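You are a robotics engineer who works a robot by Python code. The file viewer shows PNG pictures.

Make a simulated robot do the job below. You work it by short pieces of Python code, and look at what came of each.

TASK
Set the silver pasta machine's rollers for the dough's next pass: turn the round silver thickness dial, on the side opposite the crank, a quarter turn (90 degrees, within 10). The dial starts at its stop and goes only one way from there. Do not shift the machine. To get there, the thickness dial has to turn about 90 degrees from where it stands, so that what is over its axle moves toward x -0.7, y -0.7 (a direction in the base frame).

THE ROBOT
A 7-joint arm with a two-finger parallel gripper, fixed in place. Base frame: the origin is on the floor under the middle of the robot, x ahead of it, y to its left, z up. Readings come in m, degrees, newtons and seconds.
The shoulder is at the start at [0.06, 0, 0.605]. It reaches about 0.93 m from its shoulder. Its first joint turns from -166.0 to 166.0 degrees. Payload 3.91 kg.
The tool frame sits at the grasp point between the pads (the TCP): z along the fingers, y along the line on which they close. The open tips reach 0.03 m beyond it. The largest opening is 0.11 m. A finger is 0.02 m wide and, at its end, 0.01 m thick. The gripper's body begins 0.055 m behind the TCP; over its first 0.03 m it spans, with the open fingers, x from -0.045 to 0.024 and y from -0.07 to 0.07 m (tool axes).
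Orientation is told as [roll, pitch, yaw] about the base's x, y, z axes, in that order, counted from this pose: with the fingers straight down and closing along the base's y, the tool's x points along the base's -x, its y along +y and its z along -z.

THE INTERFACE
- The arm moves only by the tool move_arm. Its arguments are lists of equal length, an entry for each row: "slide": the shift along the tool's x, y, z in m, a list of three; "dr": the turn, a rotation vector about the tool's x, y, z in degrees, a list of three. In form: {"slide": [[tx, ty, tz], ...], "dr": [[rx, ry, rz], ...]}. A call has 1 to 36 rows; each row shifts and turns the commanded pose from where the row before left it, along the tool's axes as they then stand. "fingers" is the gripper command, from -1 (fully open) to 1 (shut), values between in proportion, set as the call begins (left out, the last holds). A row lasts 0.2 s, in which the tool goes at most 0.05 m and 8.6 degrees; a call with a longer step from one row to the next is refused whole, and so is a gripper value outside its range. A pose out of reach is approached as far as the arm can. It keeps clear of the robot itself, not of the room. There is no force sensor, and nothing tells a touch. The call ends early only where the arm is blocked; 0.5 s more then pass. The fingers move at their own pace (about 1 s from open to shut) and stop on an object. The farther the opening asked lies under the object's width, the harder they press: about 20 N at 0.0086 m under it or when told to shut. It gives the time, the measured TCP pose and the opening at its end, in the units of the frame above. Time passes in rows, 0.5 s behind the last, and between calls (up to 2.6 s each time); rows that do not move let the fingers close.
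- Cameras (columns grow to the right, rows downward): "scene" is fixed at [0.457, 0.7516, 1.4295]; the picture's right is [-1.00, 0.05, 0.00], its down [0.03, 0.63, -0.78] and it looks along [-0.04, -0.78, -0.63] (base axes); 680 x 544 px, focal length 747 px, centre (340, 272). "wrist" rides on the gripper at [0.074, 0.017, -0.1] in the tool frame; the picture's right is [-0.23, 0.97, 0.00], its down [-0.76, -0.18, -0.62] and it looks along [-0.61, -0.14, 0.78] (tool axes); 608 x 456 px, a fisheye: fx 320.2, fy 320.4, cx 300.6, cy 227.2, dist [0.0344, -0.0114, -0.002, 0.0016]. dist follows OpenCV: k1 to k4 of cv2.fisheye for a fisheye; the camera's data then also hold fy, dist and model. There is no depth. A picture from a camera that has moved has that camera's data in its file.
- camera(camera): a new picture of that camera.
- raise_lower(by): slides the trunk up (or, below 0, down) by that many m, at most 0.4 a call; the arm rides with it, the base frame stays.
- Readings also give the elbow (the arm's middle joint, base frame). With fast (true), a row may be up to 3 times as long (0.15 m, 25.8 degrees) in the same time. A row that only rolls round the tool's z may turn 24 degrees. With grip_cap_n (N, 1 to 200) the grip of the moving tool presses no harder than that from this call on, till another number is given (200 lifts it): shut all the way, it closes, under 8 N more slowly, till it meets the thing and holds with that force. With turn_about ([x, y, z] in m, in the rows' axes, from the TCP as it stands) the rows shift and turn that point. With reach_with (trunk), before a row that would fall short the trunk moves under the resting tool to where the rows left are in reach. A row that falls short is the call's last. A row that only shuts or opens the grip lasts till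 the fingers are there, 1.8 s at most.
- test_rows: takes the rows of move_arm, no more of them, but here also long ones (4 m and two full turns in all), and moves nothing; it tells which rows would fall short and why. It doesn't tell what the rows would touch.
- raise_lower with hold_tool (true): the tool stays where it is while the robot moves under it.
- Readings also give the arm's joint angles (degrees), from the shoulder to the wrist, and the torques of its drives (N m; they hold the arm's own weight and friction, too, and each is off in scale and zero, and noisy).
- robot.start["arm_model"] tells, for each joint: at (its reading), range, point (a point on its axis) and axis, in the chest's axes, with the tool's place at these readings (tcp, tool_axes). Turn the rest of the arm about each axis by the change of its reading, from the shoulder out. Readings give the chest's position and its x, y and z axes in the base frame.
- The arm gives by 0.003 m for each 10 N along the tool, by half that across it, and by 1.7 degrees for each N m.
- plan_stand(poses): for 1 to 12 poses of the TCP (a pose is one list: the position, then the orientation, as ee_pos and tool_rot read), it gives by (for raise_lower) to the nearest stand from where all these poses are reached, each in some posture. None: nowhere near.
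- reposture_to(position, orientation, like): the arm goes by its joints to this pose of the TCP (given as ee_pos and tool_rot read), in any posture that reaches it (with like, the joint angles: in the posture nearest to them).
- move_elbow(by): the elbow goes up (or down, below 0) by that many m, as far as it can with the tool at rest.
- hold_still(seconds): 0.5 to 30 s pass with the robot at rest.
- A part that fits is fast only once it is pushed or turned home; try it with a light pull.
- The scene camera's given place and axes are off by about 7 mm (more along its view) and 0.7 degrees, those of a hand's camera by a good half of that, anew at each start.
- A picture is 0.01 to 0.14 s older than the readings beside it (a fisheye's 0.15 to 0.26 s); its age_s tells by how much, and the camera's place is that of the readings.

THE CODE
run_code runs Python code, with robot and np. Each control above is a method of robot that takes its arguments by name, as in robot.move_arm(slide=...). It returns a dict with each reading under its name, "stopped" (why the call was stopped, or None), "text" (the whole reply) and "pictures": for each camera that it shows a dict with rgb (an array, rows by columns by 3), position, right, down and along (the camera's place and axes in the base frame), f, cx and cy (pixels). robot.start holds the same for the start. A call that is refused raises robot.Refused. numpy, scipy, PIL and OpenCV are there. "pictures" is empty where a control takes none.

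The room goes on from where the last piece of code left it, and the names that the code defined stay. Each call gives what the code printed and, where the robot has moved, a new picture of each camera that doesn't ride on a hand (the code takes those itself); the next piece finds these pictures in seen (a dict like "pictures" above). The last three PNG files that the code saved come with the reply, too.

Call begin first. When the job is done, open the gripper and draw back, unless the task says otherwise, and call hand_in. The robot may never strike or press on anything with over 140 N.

Request:
begin()

```text
The code runs in /workdir/runs/start0.
time_s: 0.0
ee_pos: [0.2385, 0.3303, 0.9495]
tool_rot: [0.0, -0.1, 0.0]
gripper_width: 0.1099
joint angles: [-73.4, 6.2, -14.3, 58.7, 1.7, 115.1, 59.9]
joint torques: [0.15, -11.64, -0.19, -7.76, -0.04, 0.05, -0.15]
elbow: [0.0922, 0.0723, 0.9728]
trunk travel left (down, up): [-0.16, 0.03]
chest position: [-0.0002, 0.0021, 0.6047]
chest axes: [[1.0, 0.0, -0.0004], [0.0, 1.0, -0.0027], [0.0004, 0.0027, 1.0]]
at 0 s; pictures: scene
```

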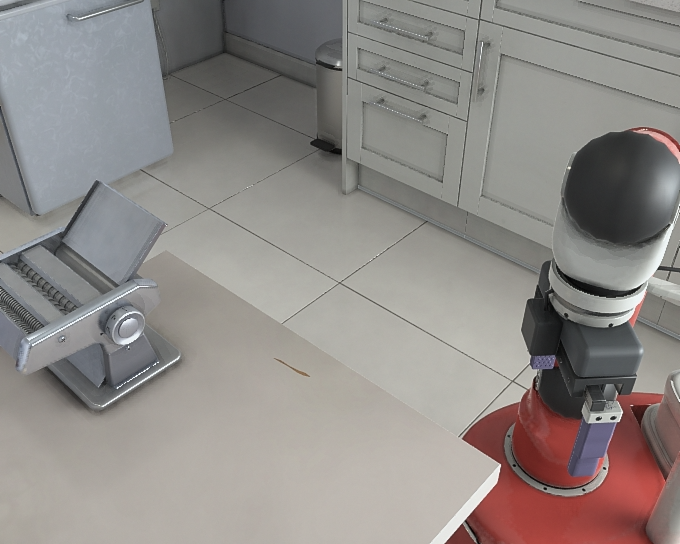

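```python
import json
from PIL import Image
print({k:v for k,v in robot.start.items() if k not in('pictures','text')})
s=robot.camera(camera='scene'); w=robot.camera(camera='wrist')
for r in (s,w):
    for k,p in r['pictures'].items():
        print(k,{a:b for a,b in p.items() if a!='rgb'})
Image.fromarray(w['pictures']['wrist']['rgb']).save('w0.png')
im=Image.fromarray(s['pictures']['scene']['rgb'])
im.crop((0,160,240,430)).resize((960,1080),Image.LANCZOS).save('s0.png')
```

```text
{'stopped': None, 'time_s': 0.0, 'ee_pos': [0.2385, 0.3303, 0.9495], 'tool_rot': [0.0, -0.1, 0.0], 'gripper_width': 0.1099, 'joint angles': [-73.4, 6.2, -14.3, 58.7, 1.7, 115.1, 59.9], 'joint torques': [0.15, -11.64, -0.19, -7.76, -0.04, 0.05, -0.15], 'elbow': [0.0922, 0.0723, 0.9728], 'trunk travel left (down, up)': [-0.16, 0.03], 'chest position': [-0.0002, 0.0021, 0.6047], 'chest axes': [[1.0, 0.0, -0.0004], [0.0, 1.0, -0.0027], [0.0004, 0.0027, 1.0]], 'arm_model': {'at': [-73.36, 6.15, -14.28, 58.71, 1.7, 115.13, 59.87], 'range': [[-164.0, 164.0], [-84.0, 118.0], [-147.0, 147.0], [2.0, 147.0], [-164.0, 164.0], [-115.0, 115.0], [-172.0, 172.0]], 'point': [[0.0598, -0.0012, -0.1673], [0.0598, -0.0016, 0.0002], [0.0632, 0.0096, 0.1119], [0.0906, 0.0683, 0.3687], [0.1316, 0.141, 0.4506], [0.2382, 0.3245, 0.5516], [0.2383, 0.3249, 0.4816]], 'axis': [[0.0004, 0.0027, -1.0], [-0.9581, 0.2864, 0.0004], [0.0303, 0.1001, 0.9945], [-0.8582, 0.5126, -0.0254], [0.4536, 0.7807, 0.4299], [-0.865, 0.5018, 0.0014], [0.0017, 0.0056, -1.0]], 'slides': [False, False, False, False, False, False, False], 'tcp': [0.2385, 0.3257, 0.3466], 'tool_axes': [[-1.0, -0.0002, -0.0017], [-0.0002, 1.0, 0.0056], [0.0017, 0.0056, -1.0]]}}
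scene {'position': array([0.457 , 0.7516, 1.4295]), 'right': array([-0.9987,  0.0516,  0.    ]), 'down': array([ 0.0323,  0.6257, -0.7794]), 'along': array([-0.0402, -0.7784, -0.6265]), 'f': 747.3, 'cx': 340.0, 'cy': 272.0, 'age_s': 0.029}
wrist {'position': array([0.1672, 0.3487, 1.0477]), 'right': array([2.256e-01, 9.742e-01, 1.000e-04]), 'down': array([ 0.7611, -0.1763,  0.6241]), 'along': array([ 0.6081, -0.1407, -0.7813]), 'f': 320.2, 'cx': 300.6, 'cy': 227.2, 'fy': 320.4, 'dist': array([ 0.0344, -0.0114, -0.002 ,  0.0016]), 'model': 'fisheye', 'age_s': 0.217}
at 0 s; pictures: w0.png, s0.png
```

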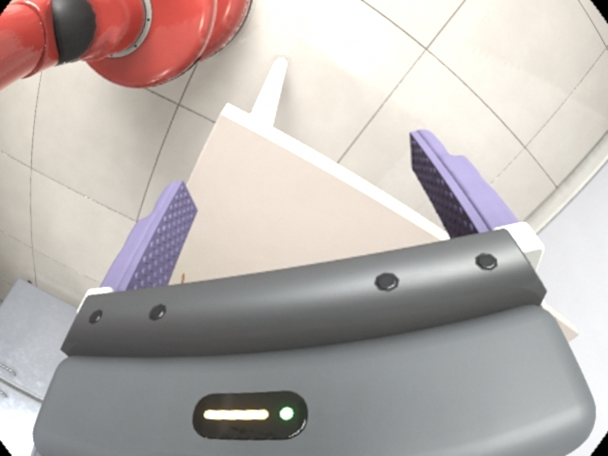

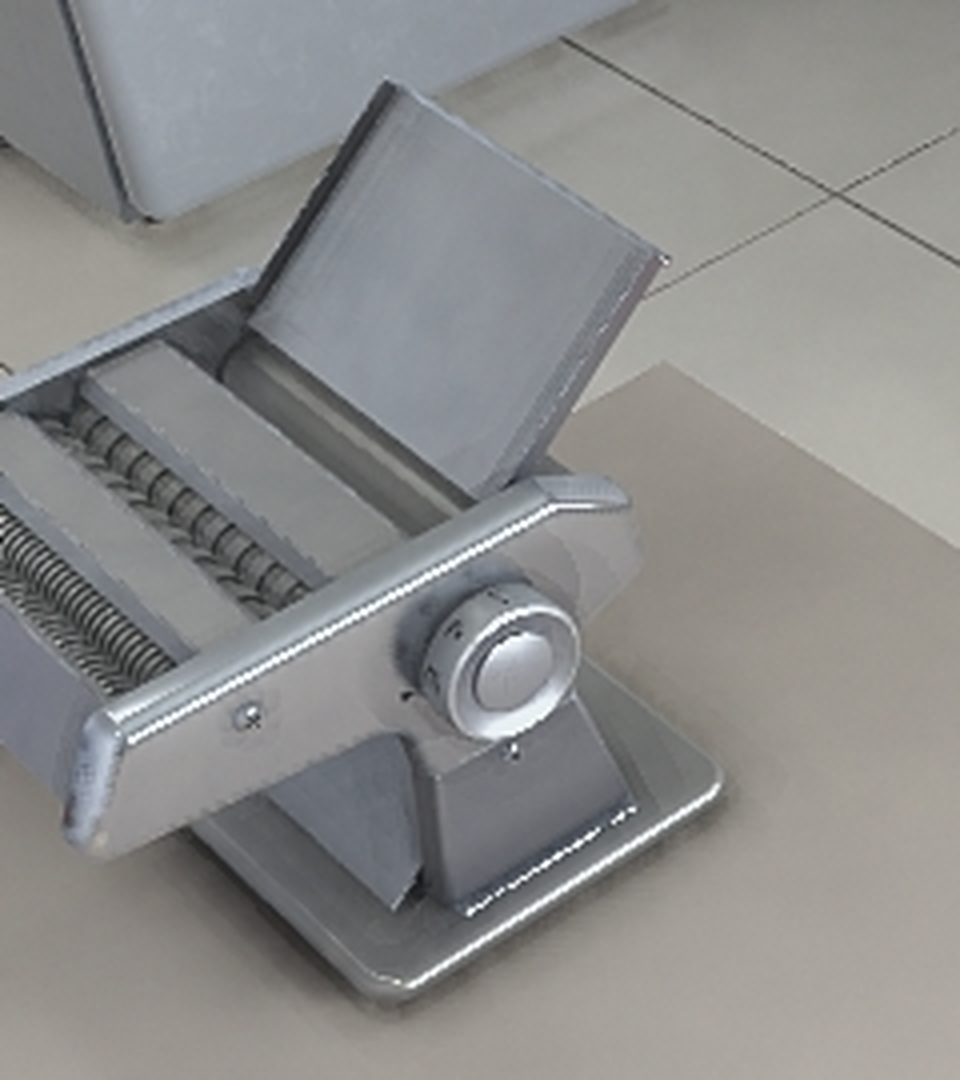

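```python
import cv2
from scipy.spatial.transform import Rotation as Rot
def ray(p,u,v):
    if p.get('model')=='fisheye':
        K=np.array([[p['f'],0,p['cx']],[0,p['fy'],p['cy']],[0,0,1]])
        x,y=cv2.fisheye.undistortPoints(np.array([[[u,v]]],float),K,np.array(p['dist']))[0,0]
    else:
        x,y=(u-p['cx'])/p['f'],(v-p['cy'])/p['f']
    d=x*np.array(p['right'])+y*np.array(p['down'])+np.array(p['along'])
    return np.array(p['position']),d/np.linalg.norm(d)
def proj(p,X):
    X=np.atleast_2d(X)-np.array(p['position'])
    c=np.stack([X@p['right'],X@p['down'],X@p['along']],1)
    if p.get('model')=='fisheye':
        r=np.hypot(c[:,0],c[:,1]); th=np.arctan2(r,c[:,2]); k=p['dist']
        td=th*(1+k[0]*th**2+k[1]*th**4+k[2]*th**6+k[3]*th**8)
        return np.stack([p['cx']+p['f']*td*c[:,0]/r,p['cy']+p['fy']*td*c[:,1]/r],1)
    return np.stack([p['cx']+p['f']*c[:,0]/c[:,2],p['cy']+p['f']*c[:,1]/c[:,2]],1)
def tri(rays):
    A=np.zeros((3,3));b=np.zeros(3)
    for o,d in rays:
        M=np.eye(3)-np.outer(d,d);A+=M;b+=M@o
    X=np.linalg.solve(A,b)
    return X,[np.linalg.norm(np.cross(X-o,d)) for o,d in rays]
def onz(p,u,v,z):
    o,d=ray(p,u,v);return o+d*(z-o[2])/d[2]
S0=s['pictures']['scene'];W0=w['pictures']['wrist']
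X,e=tri([ray(S0,500,465),ray(W0,224,113)]);print(X,e)
X,e=tri([ray(S0,275,358),ray(W0,184,273)]);print(X,e)
for z in (0.7,0.75,0.8):
    print(z,[onz(S0,*q,z).round(3) for q in [(500,465),(166,251),(440,544),(97,411),(183,357),(46,367)]], onz(S0,129,328,z+0.11))
print(robot.start['text'])
```

```text
[0.24992447 0.24774473 0.73653854] [np.float64(0.0031809351832271992), np.float64(0.0031809351832272916)]
[0.50430031 0.05278153 0.69954047] [np.float64(0.01852777202867921), np.float64(0.01852777202867928)]
0.7 [array([0.24 , 0.218, 0.7  ]), array([ 0.688, -0.223,  0.7  ]), array([0.327, 0.316, 0.7  ]), array([0.732, 0.11 , 0.7  ]), array([0.634, 0.019, 0.7  ]), array([0.816, 0.029, 0.7  ])] [0.67788285 0.07676598 0.81      ]
0.75 [array([0.255, 0.254, 0.75 ]), array([ 0.672, -0.156,  0.75 ]), array([0.336, 0.346, 0.75 ]), array([0.713, 0.154, 0.75 ]), array([0.622, 0.069, 0.75 ]), array([0.791, 0.078, 0.75 ])] [0.66005534 0.13123201 0.86      ]
0.8 [array([0.27 , 0.291, 0.8  ]), array([ 0.656, -0.09 ,  0.8  ]), array([0.345, 0.376, 0.8  ]), array([0.694, 0.198, 0.8  ]), array([0.61, 0.12, 0.8 ]), array([0.767, 0.128, 0.8  ])] [0.64222783 0.18569803 0.91      ]
time_s: 0.0
ee_pos: [0.2385, 0.3303, 0.9495]
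tool_rot: [0.0, -0.1, 0.0]
gripper_width: 0.1099
joint angles: [-73.4, 6.2, -14.3, 58.7, 1.7, 115.1, 59.9]
joint torques: [0.15, -11.64, -0.19, -7.76, -0.04, 0.05, -0.15]
elbow: [0.0922, 0.0723, 0.9728]
trunk travel left (down, up): [-0.16, 0.03]
chest position: [-0.0002, 0.0021, 0.6047]
chest axes: [[1.0, 0.0, -0.0004], [0.0, 1.0, -0.0027], [0.0004, 0.0027, 1.0]]
at 0 s; pictures: none, as the robot has not moved
```

```python
from scipy.optimize import least_squares
AM=robot.start['arm_model']
R0=np.diag([-1.,1,-1])
def rpy2R(r): return Rot.from_euler('xyz',r,degrees=True).as_matrix()@R0
def R2rpy(R): return Rot.from_matrix(R@R0.T).as_euler('xyz',degrees=True)
chest=np.array(robot.start['chest position']);CA=np.array(robot.start['chest axes']).T
def fk(q,chest=chest):
    R=np.eye(3);t=np.zeros(3);pts=[]
    for i in range(7):
        p=np.array(AM['point'][i]);a=np.array(AM['axis'][i]);a=a/np.linalg.norm(a)
        pts.append(R@p+t)
        Ri=Rot.from_rotvec(a*np.radians(q[i]-AM['at'][i])).as_matrix()
        t=R@(p-Ri@p)+t;R=R@Ri
    return chest+CA@(R@np.array(AM['tcp'])+t),CA@R@np.array(AM['tool_axes']).T,np.array([chest+CA@p for p in pts])
q0=np.array(robot.start['joint angles'])
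print(fk(q0))
lo,hi=np.array(AM['range']).T
def ik(P,R,qi,w=0.0005):
    def f(q):
        p,r,_=fk(q)
        return np.r_[(p-P)*10,Rot.from_matrix(r@R.T).as_rotvec(),w*np.radians(q-qi)]
    r=least_squares(f,np.clip(qi,lo+1,hi-1),bounds=(lo,hi))
    return r.x,np.linalg.norm(r.fun[:6])
def toolR(az,roll,pitch=0):
    z=np.array([np.cos(np.radians(az))*np.cos(np.radians(pitch)),np.sin(np.radians(az))*np.cos(np.radians(pitch)),-np.sin(np.radians(pitch))])
    x=np.array([0,0,1.]);x=x-z*(x@z);x/=np.linalg.norm(x)
    return np.stack([x,np.cross(z,x),z],1)@Rot.from_euler('z',roll,degrees=True).as_matrix()
D=np.array([0.665,0.115,0.845])
Rg=toolR(-46.5,0)
rng=np.random.default_rng(0)
np.set_printoptions(precision=4,suppress=True,linewidth=160)
for i in range(25):
    q,e=ik(D,Rg,q0 if i==0 else rng.uniform(lo,hi))
    if e<1e-2: 
        q2,e2=ik(D-0.15*Rg[:,2],Rg,q)
        print(q.round(),fk(q)[2][3].round(2),fk(q)[2][5].round(2),q2.round(),round(e2,3))
```

```text
(array([0.23845179, 0.32918812, 0.95006095]), array([[-1.00000051e+00, -3.01430005e-05,  1.43748731e-03],
       [-3.69266647e-05,  1.00001582e+00,  2.65630271e-03],
       [-1.43645034e-03,  2.65659699e-03, -1.00001629e+00]]), array([[5.95330800e-02, 4.48290000e-04, 4.37379320e-01],
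       [5.96000435e-02, 5.00586762e-04, 6.04880400e-01],
       [6.30645362e-02, 1.20979607e-02, 7.16538280e-01],
       [9.06011769e-02, 7.17183104e-02, 9.73112553e-01],
       [1.31618124e-01, 1.44710962e-01, 1.05474391e+00],
       [2.38205597e-01, 3.28591575e-01, 1.15506443e+00],
       [2.38287218e-01, 3.28785510e-01, 1.08506327e+00]]))
[-52.  29. -33.  84. -83.  65. -70.] [0.2  0.15 0.92] [0.52 0.26 0.84] [-67.  25. -29.  88. -80.  83. -70.] 0.0
[  15.   56.   88.   84. -146.  115.  -92.] [ 0.37 -0.05  0.82] [0.52 0.26 0.84] [  -6.   35.   59.   88. -113.  115.  -73.] 0.0
[105. -59.  89.  84. -25.  36. -97.] [0.18 0.3  0.8 ] [0.52 0.26 0.84] [ 87. -61.  85.  88. -24.  49. -98.] 0.0
[-42.  26. -17.  84. -89.  71. -69.] [0.22 0.12 0.92] [0.52 0.26 0.84] [-55.  24. -12.  88. -85.  88. -69.] 0.0
[   5.   34.   52.   84. -116.   96.  -75.] [0.29 0.01 0.9 ] [0.52 0.26 0.84] [  -9.   33.   55.   88. -110.  113.  -72.] 0.0
[  -7.   99.  147.   84.  131.  107. -148.] [0.43 0.07 0.58] [0.52 0.26 0.84] [ -22.  101.  147.   89.  114.  115. -156.] 0.02
[-55.  30. -38.  84. -81.  63. -70.] [0.2  0.16 0.92] [0.52 0.26 0.84] [-70.  26. -34.  88. -78.  81. -70.] 0.0
[ -74.   66. -100.   84.   -6.   33. -111.] [0.19 0.32 0.76] [0.52 0.26 0.84] [ -91.   69. -105.   88.   -7.   46. -110.] 0.0
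[ -5.  29.  36.  84.  72. -89. 108.] [0.27 0.04 0.92] [0.52 0.26 0.84] [ -18.   28.   40.   88.   77. -106.  110.] 0.0
[-53.  29. -35.  84. -82.  65. -70.] [0.2  0.16 0.92] [0.52 0.26 0.84] [-68.  26. -31.  88. -79.  82. -70.] 0.0
[   2.   92.  133.   84.  -34. -115.   42.] [0.44 0.02 0.62] [0.52 0.26 0.84] [ -22.  101.  147.   89.  -66. -115.   24.] 0.02
[  -9.   28.   30.   84. -105.   87.  -71.] [0.26 0.05 0.92] [0.52 0.26 0.84] [ -22.   26.   34.   88. -100.  104.  -70.] 0.0
[110. -41. 113.  84. 119. -49. 104.] [0.18 0.23 0.88] [0.52 0.26 0.84] [ 91. -39. 112.  88. 121. -65. 103.] 0.0
[-74.  62. -96.  84. 164. -34.  76.] [0.18 0.31 0.78] [0.52 0.26 0.84] [ -92.   65. -100.   88.  164.  -47.   77.] 0.0
[  -7.   99.  147.   84.  131.  107. -148.] [0.43 0.07 0.58] [0.52 0.26 0.84] [ -22.  101.  147.   89.  114.  115. -156.] 0.02
[106. -51.  98.  84. 137. -40.  94.] [0.18 0.27 0.84] [0.52 0.26 0.84] [ 87. -51.  95.  88. 139. -54.  93.] 0.0
[-75.  57. -90.  84. -28.  36. -95.] [0.18 0.29 0.81] [0.52 0.26 0.84] [-93.  59. -94.  88. -27.  50. -96.] 0.0
[-44.  27. -21.  84.  93. -70. 111.] [0.21 0.13 0.92] [0.52 0.26 0.84] [-58.  24. -16.  88.  96. -87. 111.] 0.0
[   9.   39.   63.   84. -122.  101.  -78.] [ 0.31 -0.01  0.89] [0.52 0.26 0.84] [  -6.   35.   59.   88. -113.  115.  -73.] 0.0
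[ 113.  -84.   59.   84. -137.  -40.   36.] [0.23 0.33 0.66] [0.52 0.26 0.84] [  95.  -84.   59.   88. -154.  -49.   47.] 0.0
[  15.   56.   88.   84.   34. -115.   88.] [ 0.37 -0.05  0.82] [0.52 0.26 0.84] [  -6.   35.   59.   88.   67. -115.  107.] 0.0
[ -72.   74. -109.   84. -164.  -34.   54.] [0.21 0.33 0.72] [0.52 0.26 0.84] [ -87.   80. -116.   88. -164.  -47.   54.] 0.0
at 0 s; pictures: none, as the robot has not moved
```

```python
state={'P':np.array(robot.start['ee_pos']),'R':rpy2R(robot.start['tool_rot']),'q':q0}
def upd(r):
    state['Pm']=np.array(r['ee_pos']);state['Rm']=rpy2R(r['tool_rot']);state['q']=np.array(r['joint angles'])
def rows_through(poses,P=None,R=None):
    P=state['P'] if P is None else P;R=state['R'] if R is None else R
    sl=[];dr=[]
    for p,r in poses:
        sl.append((R.T@(p-P)).tolist());dr.append(Rot.from_matrix(R.T@r).as_rotvec(degrees=True).tolist());P,R=p,r
    return sl,dr
def line(P1,R1,v=0.02,w=6,P=None,R=None):
    P=state['P'] if P is None else P;R=state['R'] if R is None else R
    rv=Rot.from_matrix(R.T@R1).as_rotvec()
    n=int(max(1,np.ceil(np.linalg.norm(P1-P)/v),np.ceil(np.degrees(np.linalg.norm(rv))/w)))
    return [(P+(P1-P)*k/n,R@Rot.from_rotvec(rv*k/n).as_matrix()) for k in range(1,n+1)]
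Pv=D-0.2*Rg[:,2]+np.array([0,0,0.06])
qv,e=ik(Pv,Rg,np.array([-67,25,-29,88,-80,83,-70.]));print(qv,e)
for t in np.linspace(0,1,9):
    p,r,pts=fk(q0+(qv-q0)*t);print(p,r[:,2],r[:,0])
poses=line(Pv,Rg,w=6);print(len(poses))
for p,r in poses[::4]:print(p,r[:,2],r[:,0])
sl,dr=rows_through(poses)
print(robot.test_rows(slide=sl,dr=dr)['text'])
```

```text
[-70.6434  24.097  -27.7867  79.3869 -78.9468  89.343  -79.2242] 9.175030204032125e-08
[0.2385 0.3292 0.9501] [ 0.0014  0.0027 -1.    ] [-1.     -0.     -0.0014]
[0.2859 0.325  0.9251] [ 0.1333 -0.1167 -0.9842] [-0.9722 -0.2082 -0.107 ]
[0.3312 0.3148 0.906 ] [ 0.2558 -0.251  -0.9336] [-0.8925 -0.4324 -0.1283]
[0.3734 0.301  0.8933] [ 0.3652 -0.3885 -0.846 ] [-0.7715 -0.6349 -0.0414]
[0.4119 0.2862 0.887 ] [ 0.4593 -0.5168 -0.7225] [-0.6239 -0.7666  0.1518]
[0.4464 0.2727 0.8866] [ 0.5375 -0.6239 -0.5673] [-0.4641 -0.7806  0.4186]
[0.4769 0.2629 0.8908] [ 0.6005 -0.6991 -0.3882] [-0.3032 -0.6483  0.6984]
[0.5038 0.2583 0.8976] [ 0.6499 -0.7345 -0.1951] [-0.1475 -0.3738  0.9157]
[0.5273 0.2601 0.905 ] [ 0.6884 -0.7254 -0.    ] [0. 0. 1.]
25
[0.2501 0.3275 0.9477] [-0.0258 -0.0706 -0.9972] [-0.9972 -0.0686  0.0306]
[0.2963 0.3163 0.9406] [-0.0823 -0.3587 -0.9298] [-0.9298 -0.3081  0.2012]
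[0.3425 0.305  0.9335] [-0.0483 -0.6196 -0.7834] [-0.7834 -0.4631  0.4145]
[0.3887 0.2938 0.9264] [ 0.0707 -0.8098 -0.5824] [-0.5824 -0.5075  0.635 ]
[0.4349 0.2825 0.9192] [ 0.2546 -0.8973 -0.3605] [-0.3605 -0.434   0.8256]
[0.4811 0.2713 0.9121] [ 0.4727 -0.8675 -0.1549] [-0.1549 -0.2548  0.9545]
[0.5273 0.2601 0.905 ] [ 0.6884 -0.7254 -0.    ] [ 0. -0.  1.]
would fall short: row 1, 2, 3, 4, 5, 6, 7, 8, 9, 10, 11, 12, 13, 14, 15, 16, 17, 18, 19, 20, 21, 22, 23, 24, 25 (row 1: joint 6 at its end (1 is at the shoulder); short by 0.01 m and 5.0 degrees; another posture of the arm reaches the last pose; with reach_with the robot looks for a place from which the rows are in reach)
at 0 s; pictures: scene
```

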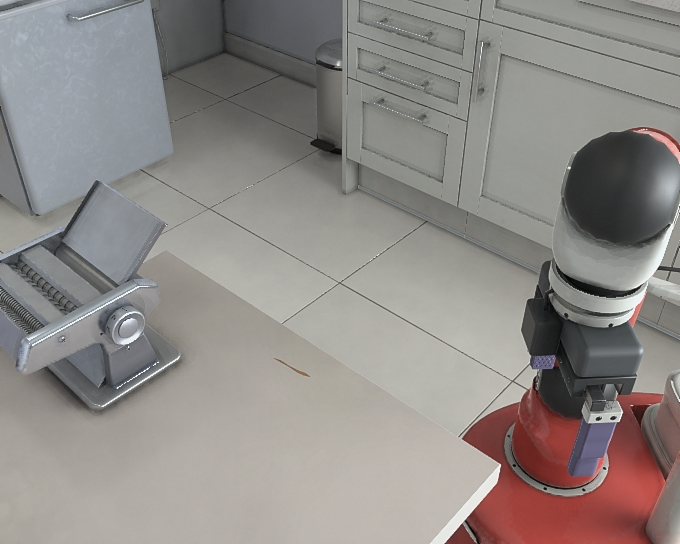

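```python
r=robot.reposture_to(position=Pv.tolist(),orientation=R2rpy(Rg).tolist(),like=qv.tolist())
print(r['text']);upd(r);state['P']=Pv.copy();state['R']=Rg.copy()
views={}
def look(name,scale=2):
    w=robot.camera(camera='wrist');p=w['pictures']['wrist'];views[name]=p
    Image.fromarray(p['rgb']).resize((608*scale,456*scale),Image.LANCZOS).save(name+'.png')
    return p
robot.hold_still(seconds=0.5)
p=look('v1');print(proj(p,D))
```

```text
solution.py:74: UserWarning: Gimbal lock detected. Setting third angle to zero since it is not possible to uniquely determine all angles.
time_s: 3.9
ee_pos: [0.5255, 0.2597, 0.9049]
tool_rot: [56.3, 89.9, -170.2]
gripper_width: 0.1099
joint angles: [-69.8, 23.3, -26.3, 79.9, -79.5, 89.9, -79.2]
joint torques: [-0.07, -17.33, -2.6, -8.53, -1.35, 0.26, -0.17]
elbow: [0.1367, 0.1604, 0.9362]
trunk travel left (down, up): [-0.16, 0.03]
chest position: [0.0012, 0.0025, 0.6041]
chest axes: [[1.0, 0.0, -0.0012], [0.0, 1.0, -0.0032], [0.0012, 0.0032, 1.0]]
[[313.8652 144.3019]]
at 4 s; pictures: scene, v1.png
```

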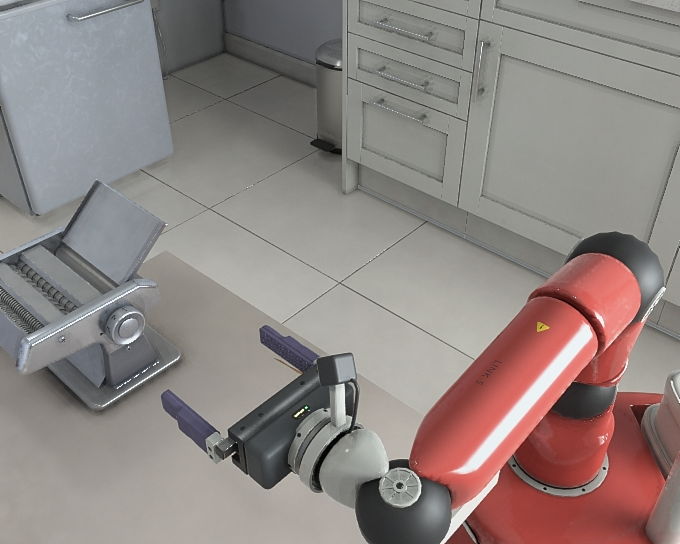

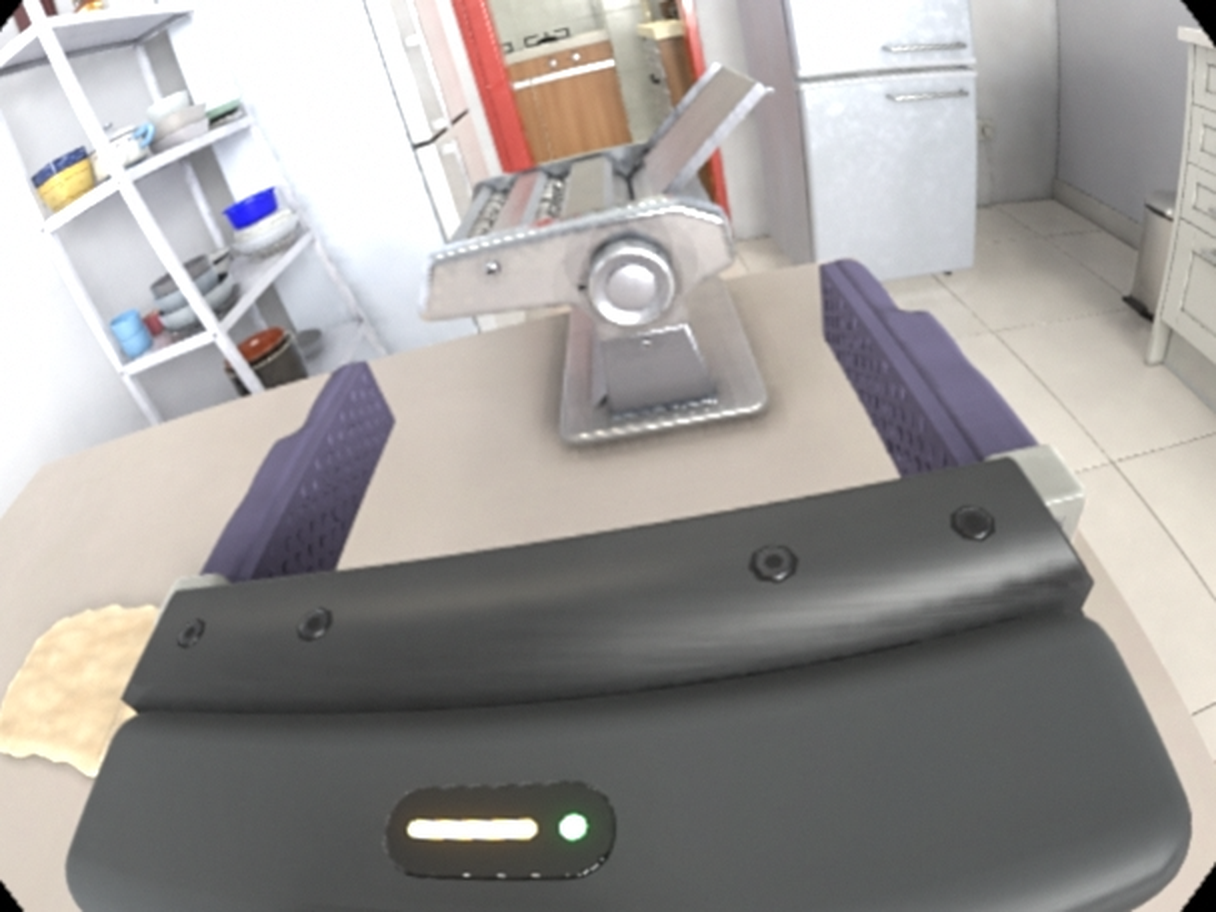

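```python
import warnings;warnings.filterwarnings('ignore')
X,e=tri([ray(S0,128.5,328),ray(views['v1'],316,143.5)]);print(X,e)
def go(P1,R1,v=0.02,w=6,**kw):
    poses=line(P1,R1,v,w)
    for i in range(0,len(poses),36):
        ch=poses[i:i+36]
        sl,dr=rows_through(ch)
        r=robot.move_arm(slide=sl,dr=dr,**kw);upd(r)
        state['P'],state['R']=ch[-1][0].copy(),ch[-1][1].copy()
        if r['stopped']: print('STOPPED',r['text']);return r
    print('t',r['time_s'],'pos',state['Pm'],'err(tool,mm)',(state['R'].T@(state['Pm']-state['P'])*1000).round(1),'rot err',Rot.from_matrix(state['R'].T@state['Rm']).as_rotvec(degrees=True).round(2),'w',r['gripper_width'],'q',r['joint angles'],'tau',r['joint torques'])
    return r
tool={}
def look(name,scale=2,save=True):
    r=robot.hold_still(seconds=0.6);upd(r)
    w=robot.camera(camera='wrist');p=w['pictures']['wrist'];views[name]=p;tool[name]=(state['Pm'].copy(),state['Rm'].copy())
    if save: Image.fromarray(p['rgb']).resize((608*scale,456*scale),Image.LANCZOS).save(name+'.png')
    return p
look('v1',save=False)
D=X.copy()
go(D-0.09*Rg[:,2],Rg)
p=look('v2');print(proj(p,D))
```

```text
[0.6667 0.1111 0.8428] [np.float64(0.0009891049759159511), np.float64(0.0009891049759159286)]
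t 6.8 pos [0.6075 0.175  0.8394] err(tool,mm) [-3.4 -1.   2.9] rot err [-0.1  -0.08 -0.19] w 0.1099 q [-59.6, 25.2, -29.1, 88.7, -82.5, 75.8, -68.8] tau [-0.18, -18.42, -2.55, -8.8, -1.34, 0.56, -0.13]
[[300.656  128.2721]]
at 7 s; pictures: scene, v2.png
```

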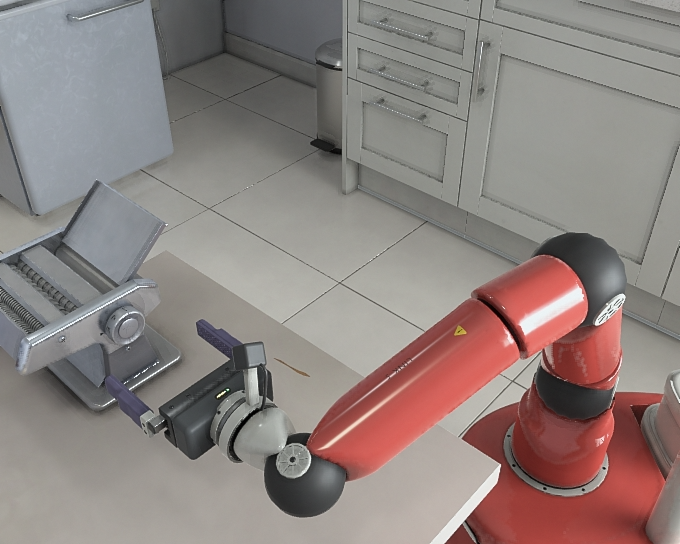

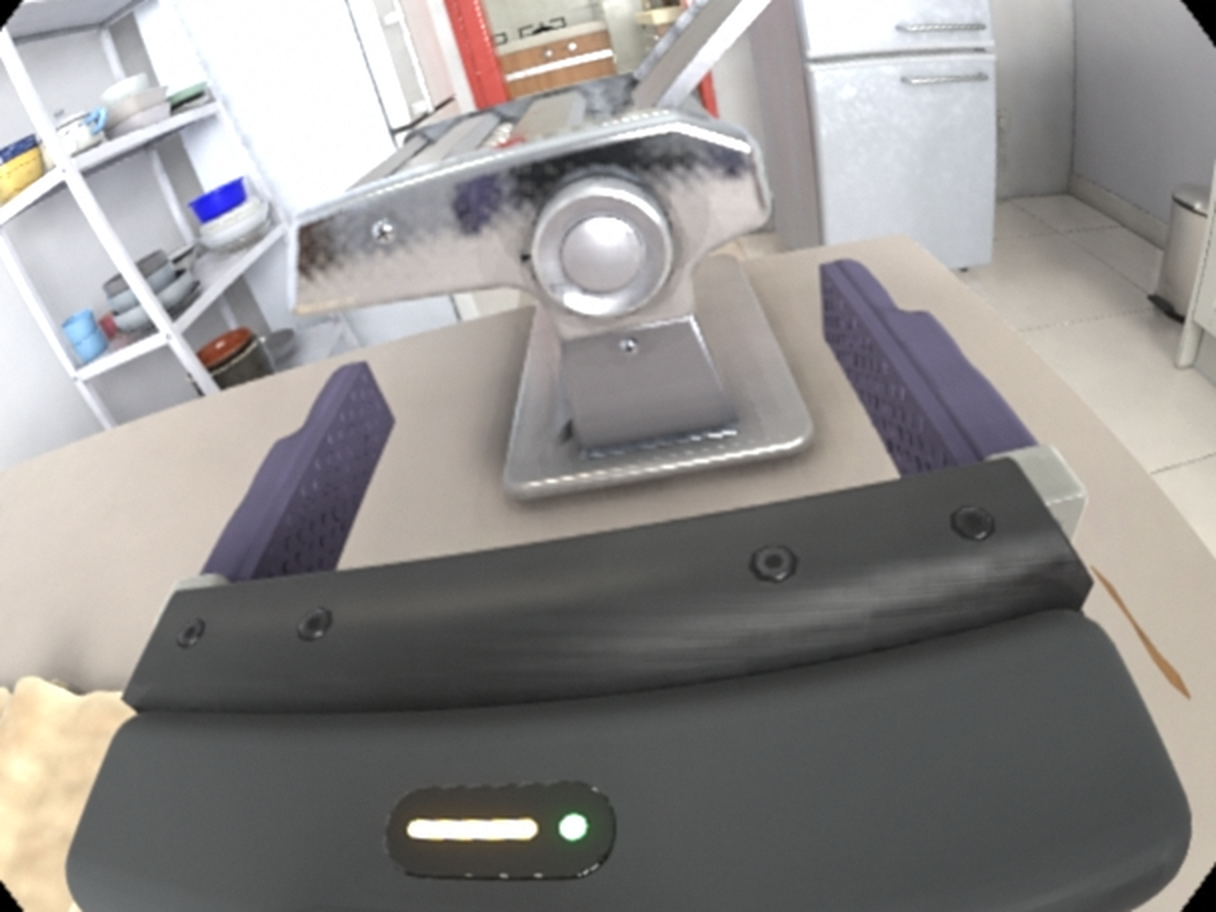

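```python
print(tool['v2'][0],state['P'],state['R'].T@(tool['v2'][0]-state['P']))
P2=state['P'].copy()
for nm,ro in (('v3',-50),('v4',50)):
    go(P2,toolR(-46.5,ro),w=8)
    p=look(nm);print(proj(p,D),tool[nm][0])
```

```text
[0.6072 0.1753 0.8395] [0.6048 0.1764 0.8428] [-0.0033 -0.001   0.0024]
t 9.1 pos [0.6037 0.1759 0.8427] err(tool,mm) [-0.9  0.6 -0.4] rot err [ 0.21 -0.23  0.1 ] w 0.1099 q [-58.6, 24.7, -27.2, 88.6, -82.9, 76.8, -119.0] tau [0.54, -17.74, -2.34, -9.03, -1.17, 0.5, -0.11]
[[302.2312 130.4982]] [0.6038 0.1758 0.8426]
t 12.7 pos [0.6054 0.1759 0.8434] err(tool,mm) [ 0.3 -0.5  0.8] rot err [0.04 0.08 0.3 ] w 0.1099 q [-61.2, 25.4, -31.0, 88.6, -81.9, 75.4, -18.8] tau [0.02, -17.59, -3.14, -8.91, -1.3, 0.53, -0.16]
[[297.5308 132.5514]] [0.6053 0.1759 0.8433]
at 13 s; pictures: scene, v3.png, v4.png
```

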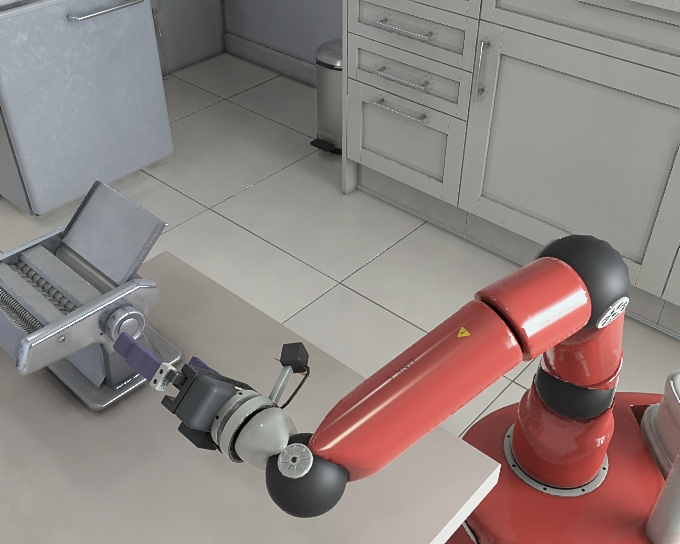

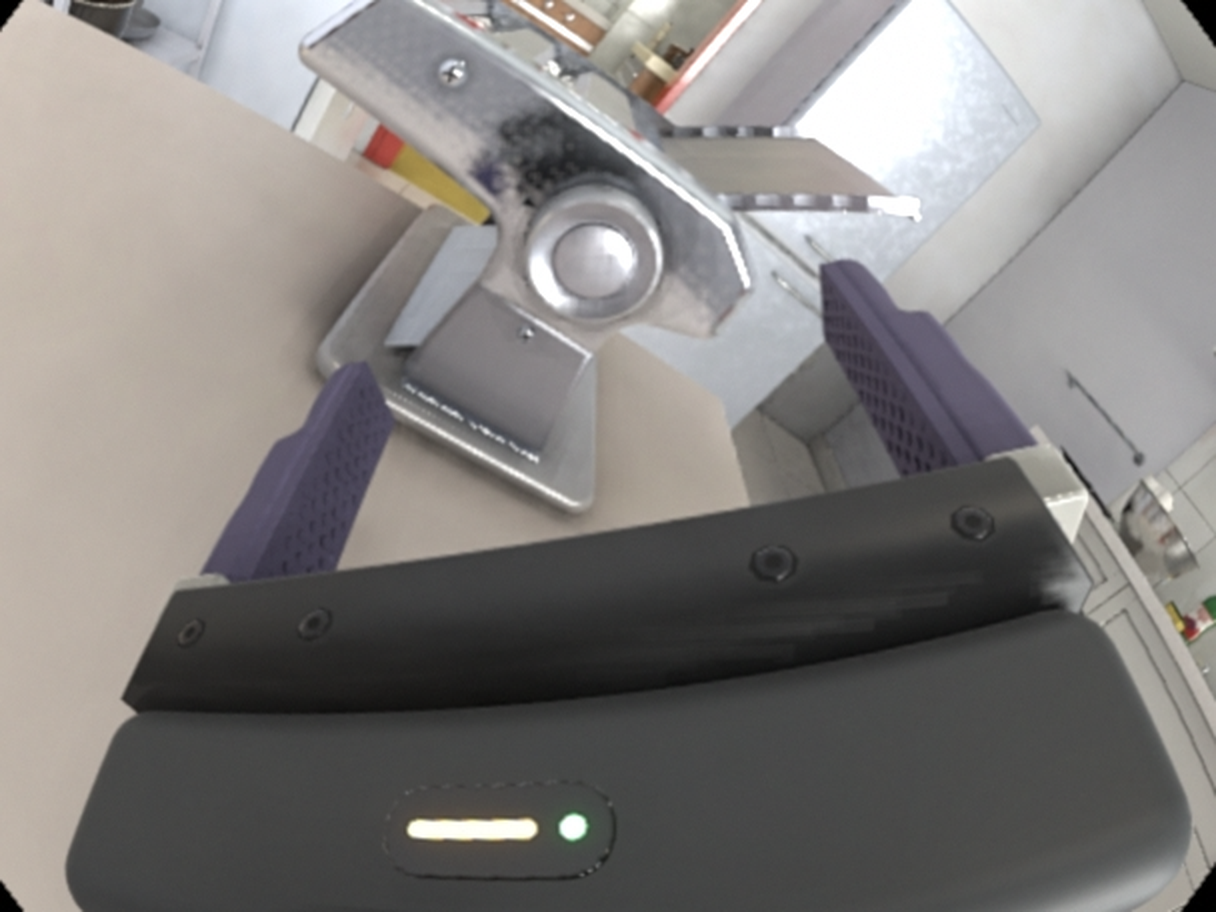

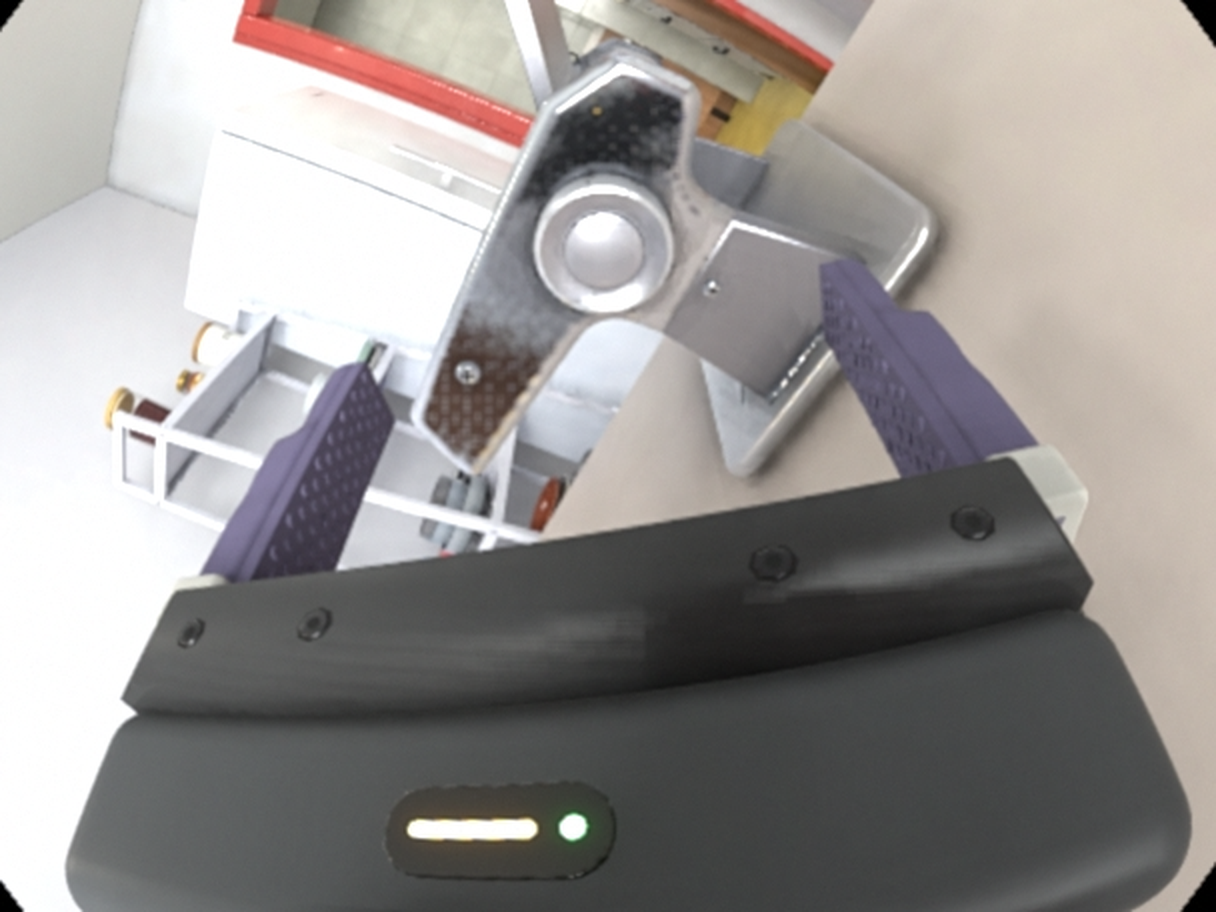

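```python
for nm,az,pi in (('v5',-46.5,38),('v6',-80,20),('v7',-15,15)):
    R=toolR(az,0,pi);P=D-0.10*R[:,2]
    q,e=ik(P,R,state['q']);print(nm,q.round(),e)
    sl,dr=rows_through(line(P,R,w=7));t=robot.test_rows(slide=sl,dr=dr)['text'];print(t)
    if 'would fall short' in t: continue
    go(P,R,w=7)
    p=look(nm);print(proj(p,D),tool[nm][0])
```

```text
v5 [ -39.   25.  -11.   54.  -45.   86. -107.] 8.741399212119145e-07
every row is in reach
t 15.5 pos [0.6114 0.1683 0.9045] err(tool,mm) [-0.4  0.7 -0.7] rot err [ 0.27 -0.1  -0.68] w 0.1099 q [-42.6, 24.9, -17.1, 54.7, -42.3, 85.2, -108.7] tau [-0.11, -19.05, -1.79, -8.79, -1.09, -0.42, -0.13]
[[299.6148 124.5018]] [0.6115 0.1683 0.9045]
v6 [ -40.   59.  -37.   12.  -45.  108. -105.] 0.18688476276338692
would fall short: row 4, 5, 6 (row 4: the arm is stretched; short by 0.004 m and 2.0 degrees; no clear posture reaches the last pose from here; it does with the tool turned by [2.0, -10.0, 28.0] degrees about the base axes; with reach_with the robot looks for a place from which the rows are in reach)
v7 [-45.  -1. -15. 107. -85.  44. -82.] 8.585619982712848e-07
every row is in reach
t 17.9 pos [0.5724 0.1366 0.8675] err(tool,mm) [-1.5 -0.2 -0.8] rot err [ 0.17  0.   -0.23] w 0.1099 q [-48.8, -1.7, -18.2, 107.3, -85.2, 44.0, -82.7] tau [-0.21, -10.15, -0.13, -9.92, -0.95, 0.26, -0.14]
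[[301.9191 124.5037]] [0.5724 0.1369 0.8676]
at 18 s; pictures: scene, v5.png, v7.png
```

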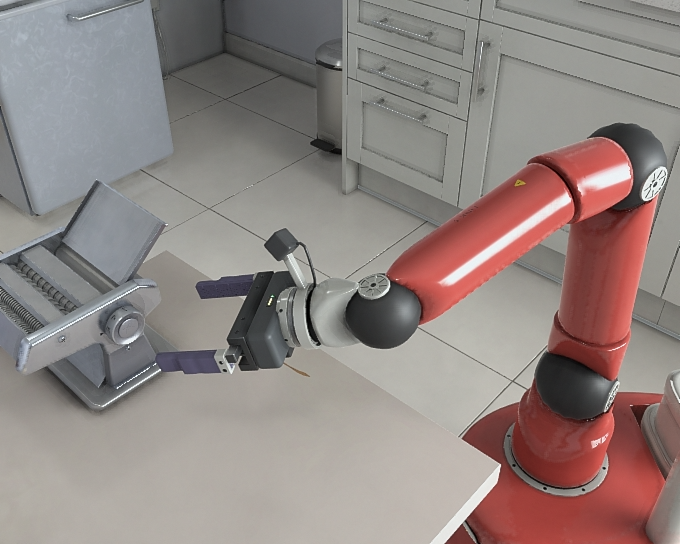

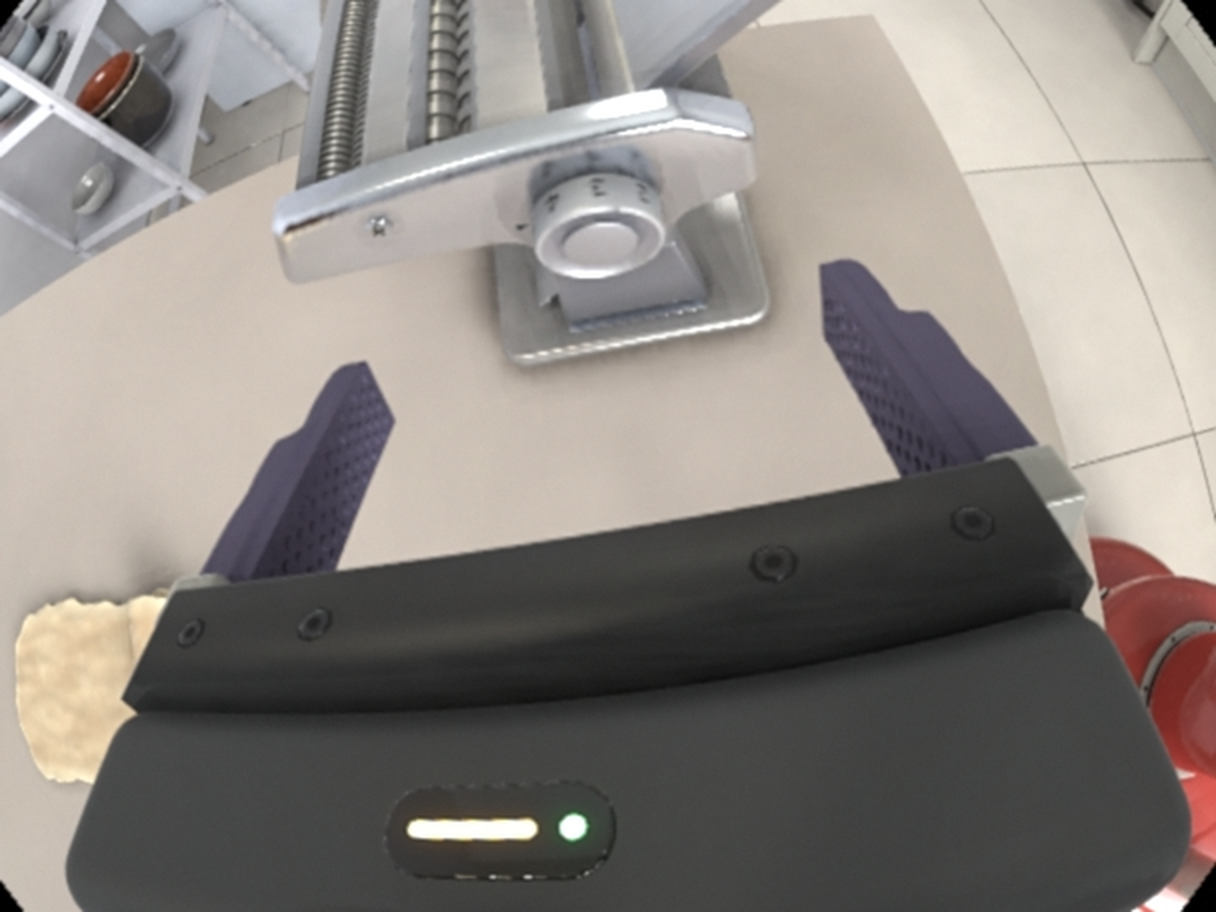

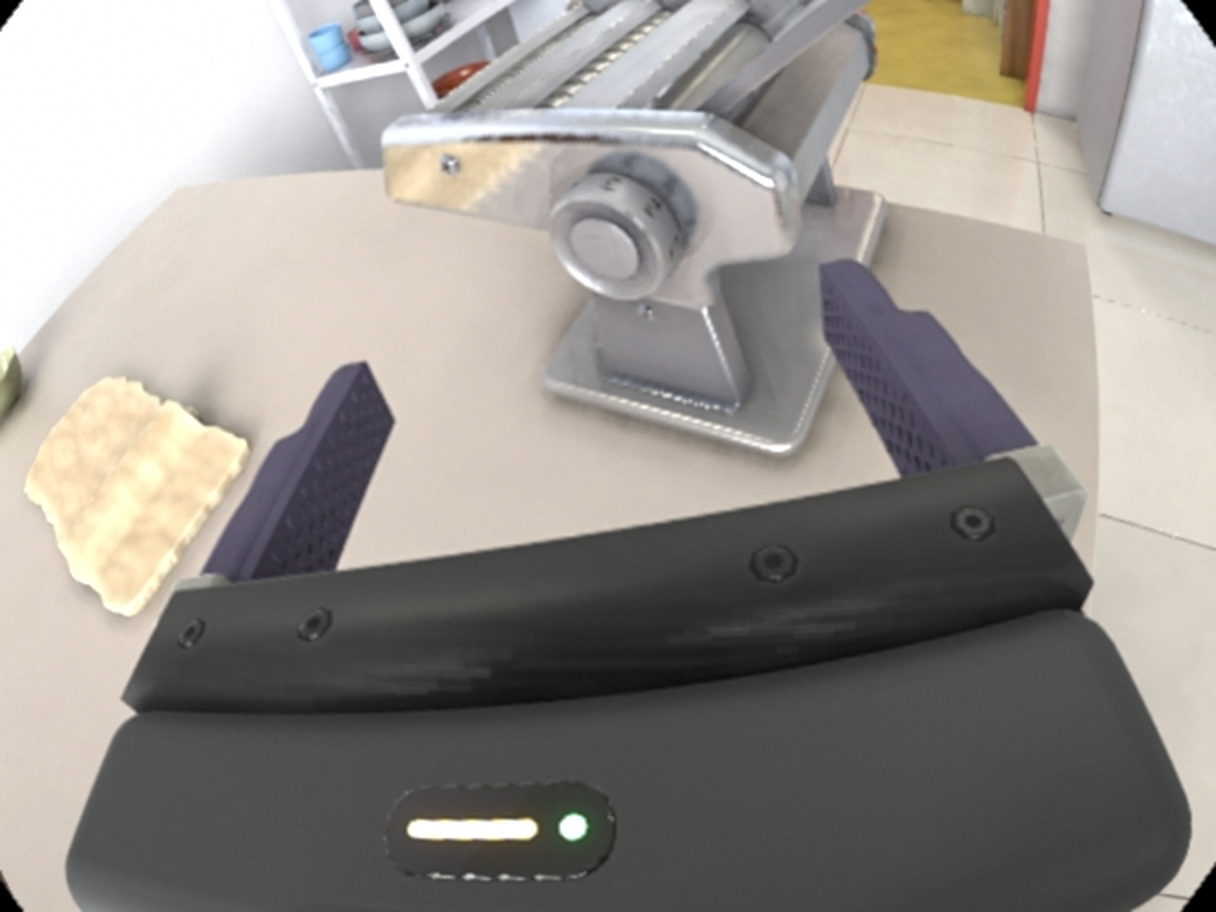

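```python
from PIL import ImageDraw
def crop(p,box,k,grid=10):
    im=Image.fromarray(p['rgb']).crop(box).resize(((box[2]-box[0])*k,(box[3]-box[1])*k),Image.BICUBIC)
    d=ImageDraw.Draw(im)
    if grid:
        for u in range((box[0]//grid+1)*grid,box[2],grid):
            x=(u-box[0]+.5)*k;d.line([(x,0),(x,8)],fill=(255,0,0));d.text((x-9,9),str(u),fill=(255,0,0))
        for v in range((box[1]//grid+1)*grid,box[3],grid):
            y=(v-box[1]+.5)*k;d.line([(0,y),(8,y)],fill=(255,0,0));d.text((9,y-5),str(v),fill=(255,0,0))
    return im
def sheet(ims,n):
    w,h=ims[0].size;S=Image.new('RGB',(w*n,h*((len(ims)+n-1)//n)))
    for i,im in enumerate(ims):S.paste(im,((i%n)*w,(i//n)*h))
    return S
names=['v1','v2','v3','v4','v5','v7']
box=(250,75,370,185)
sheet([crop(views[n],box,5) for n in names[:2]+names[2:4]],2).save('a.png')
sheet([crop(views[n],box,6) for n in names[4:]],2).save('b.png')
```

```text
at 18 s; pictures: a.png, b.png
```

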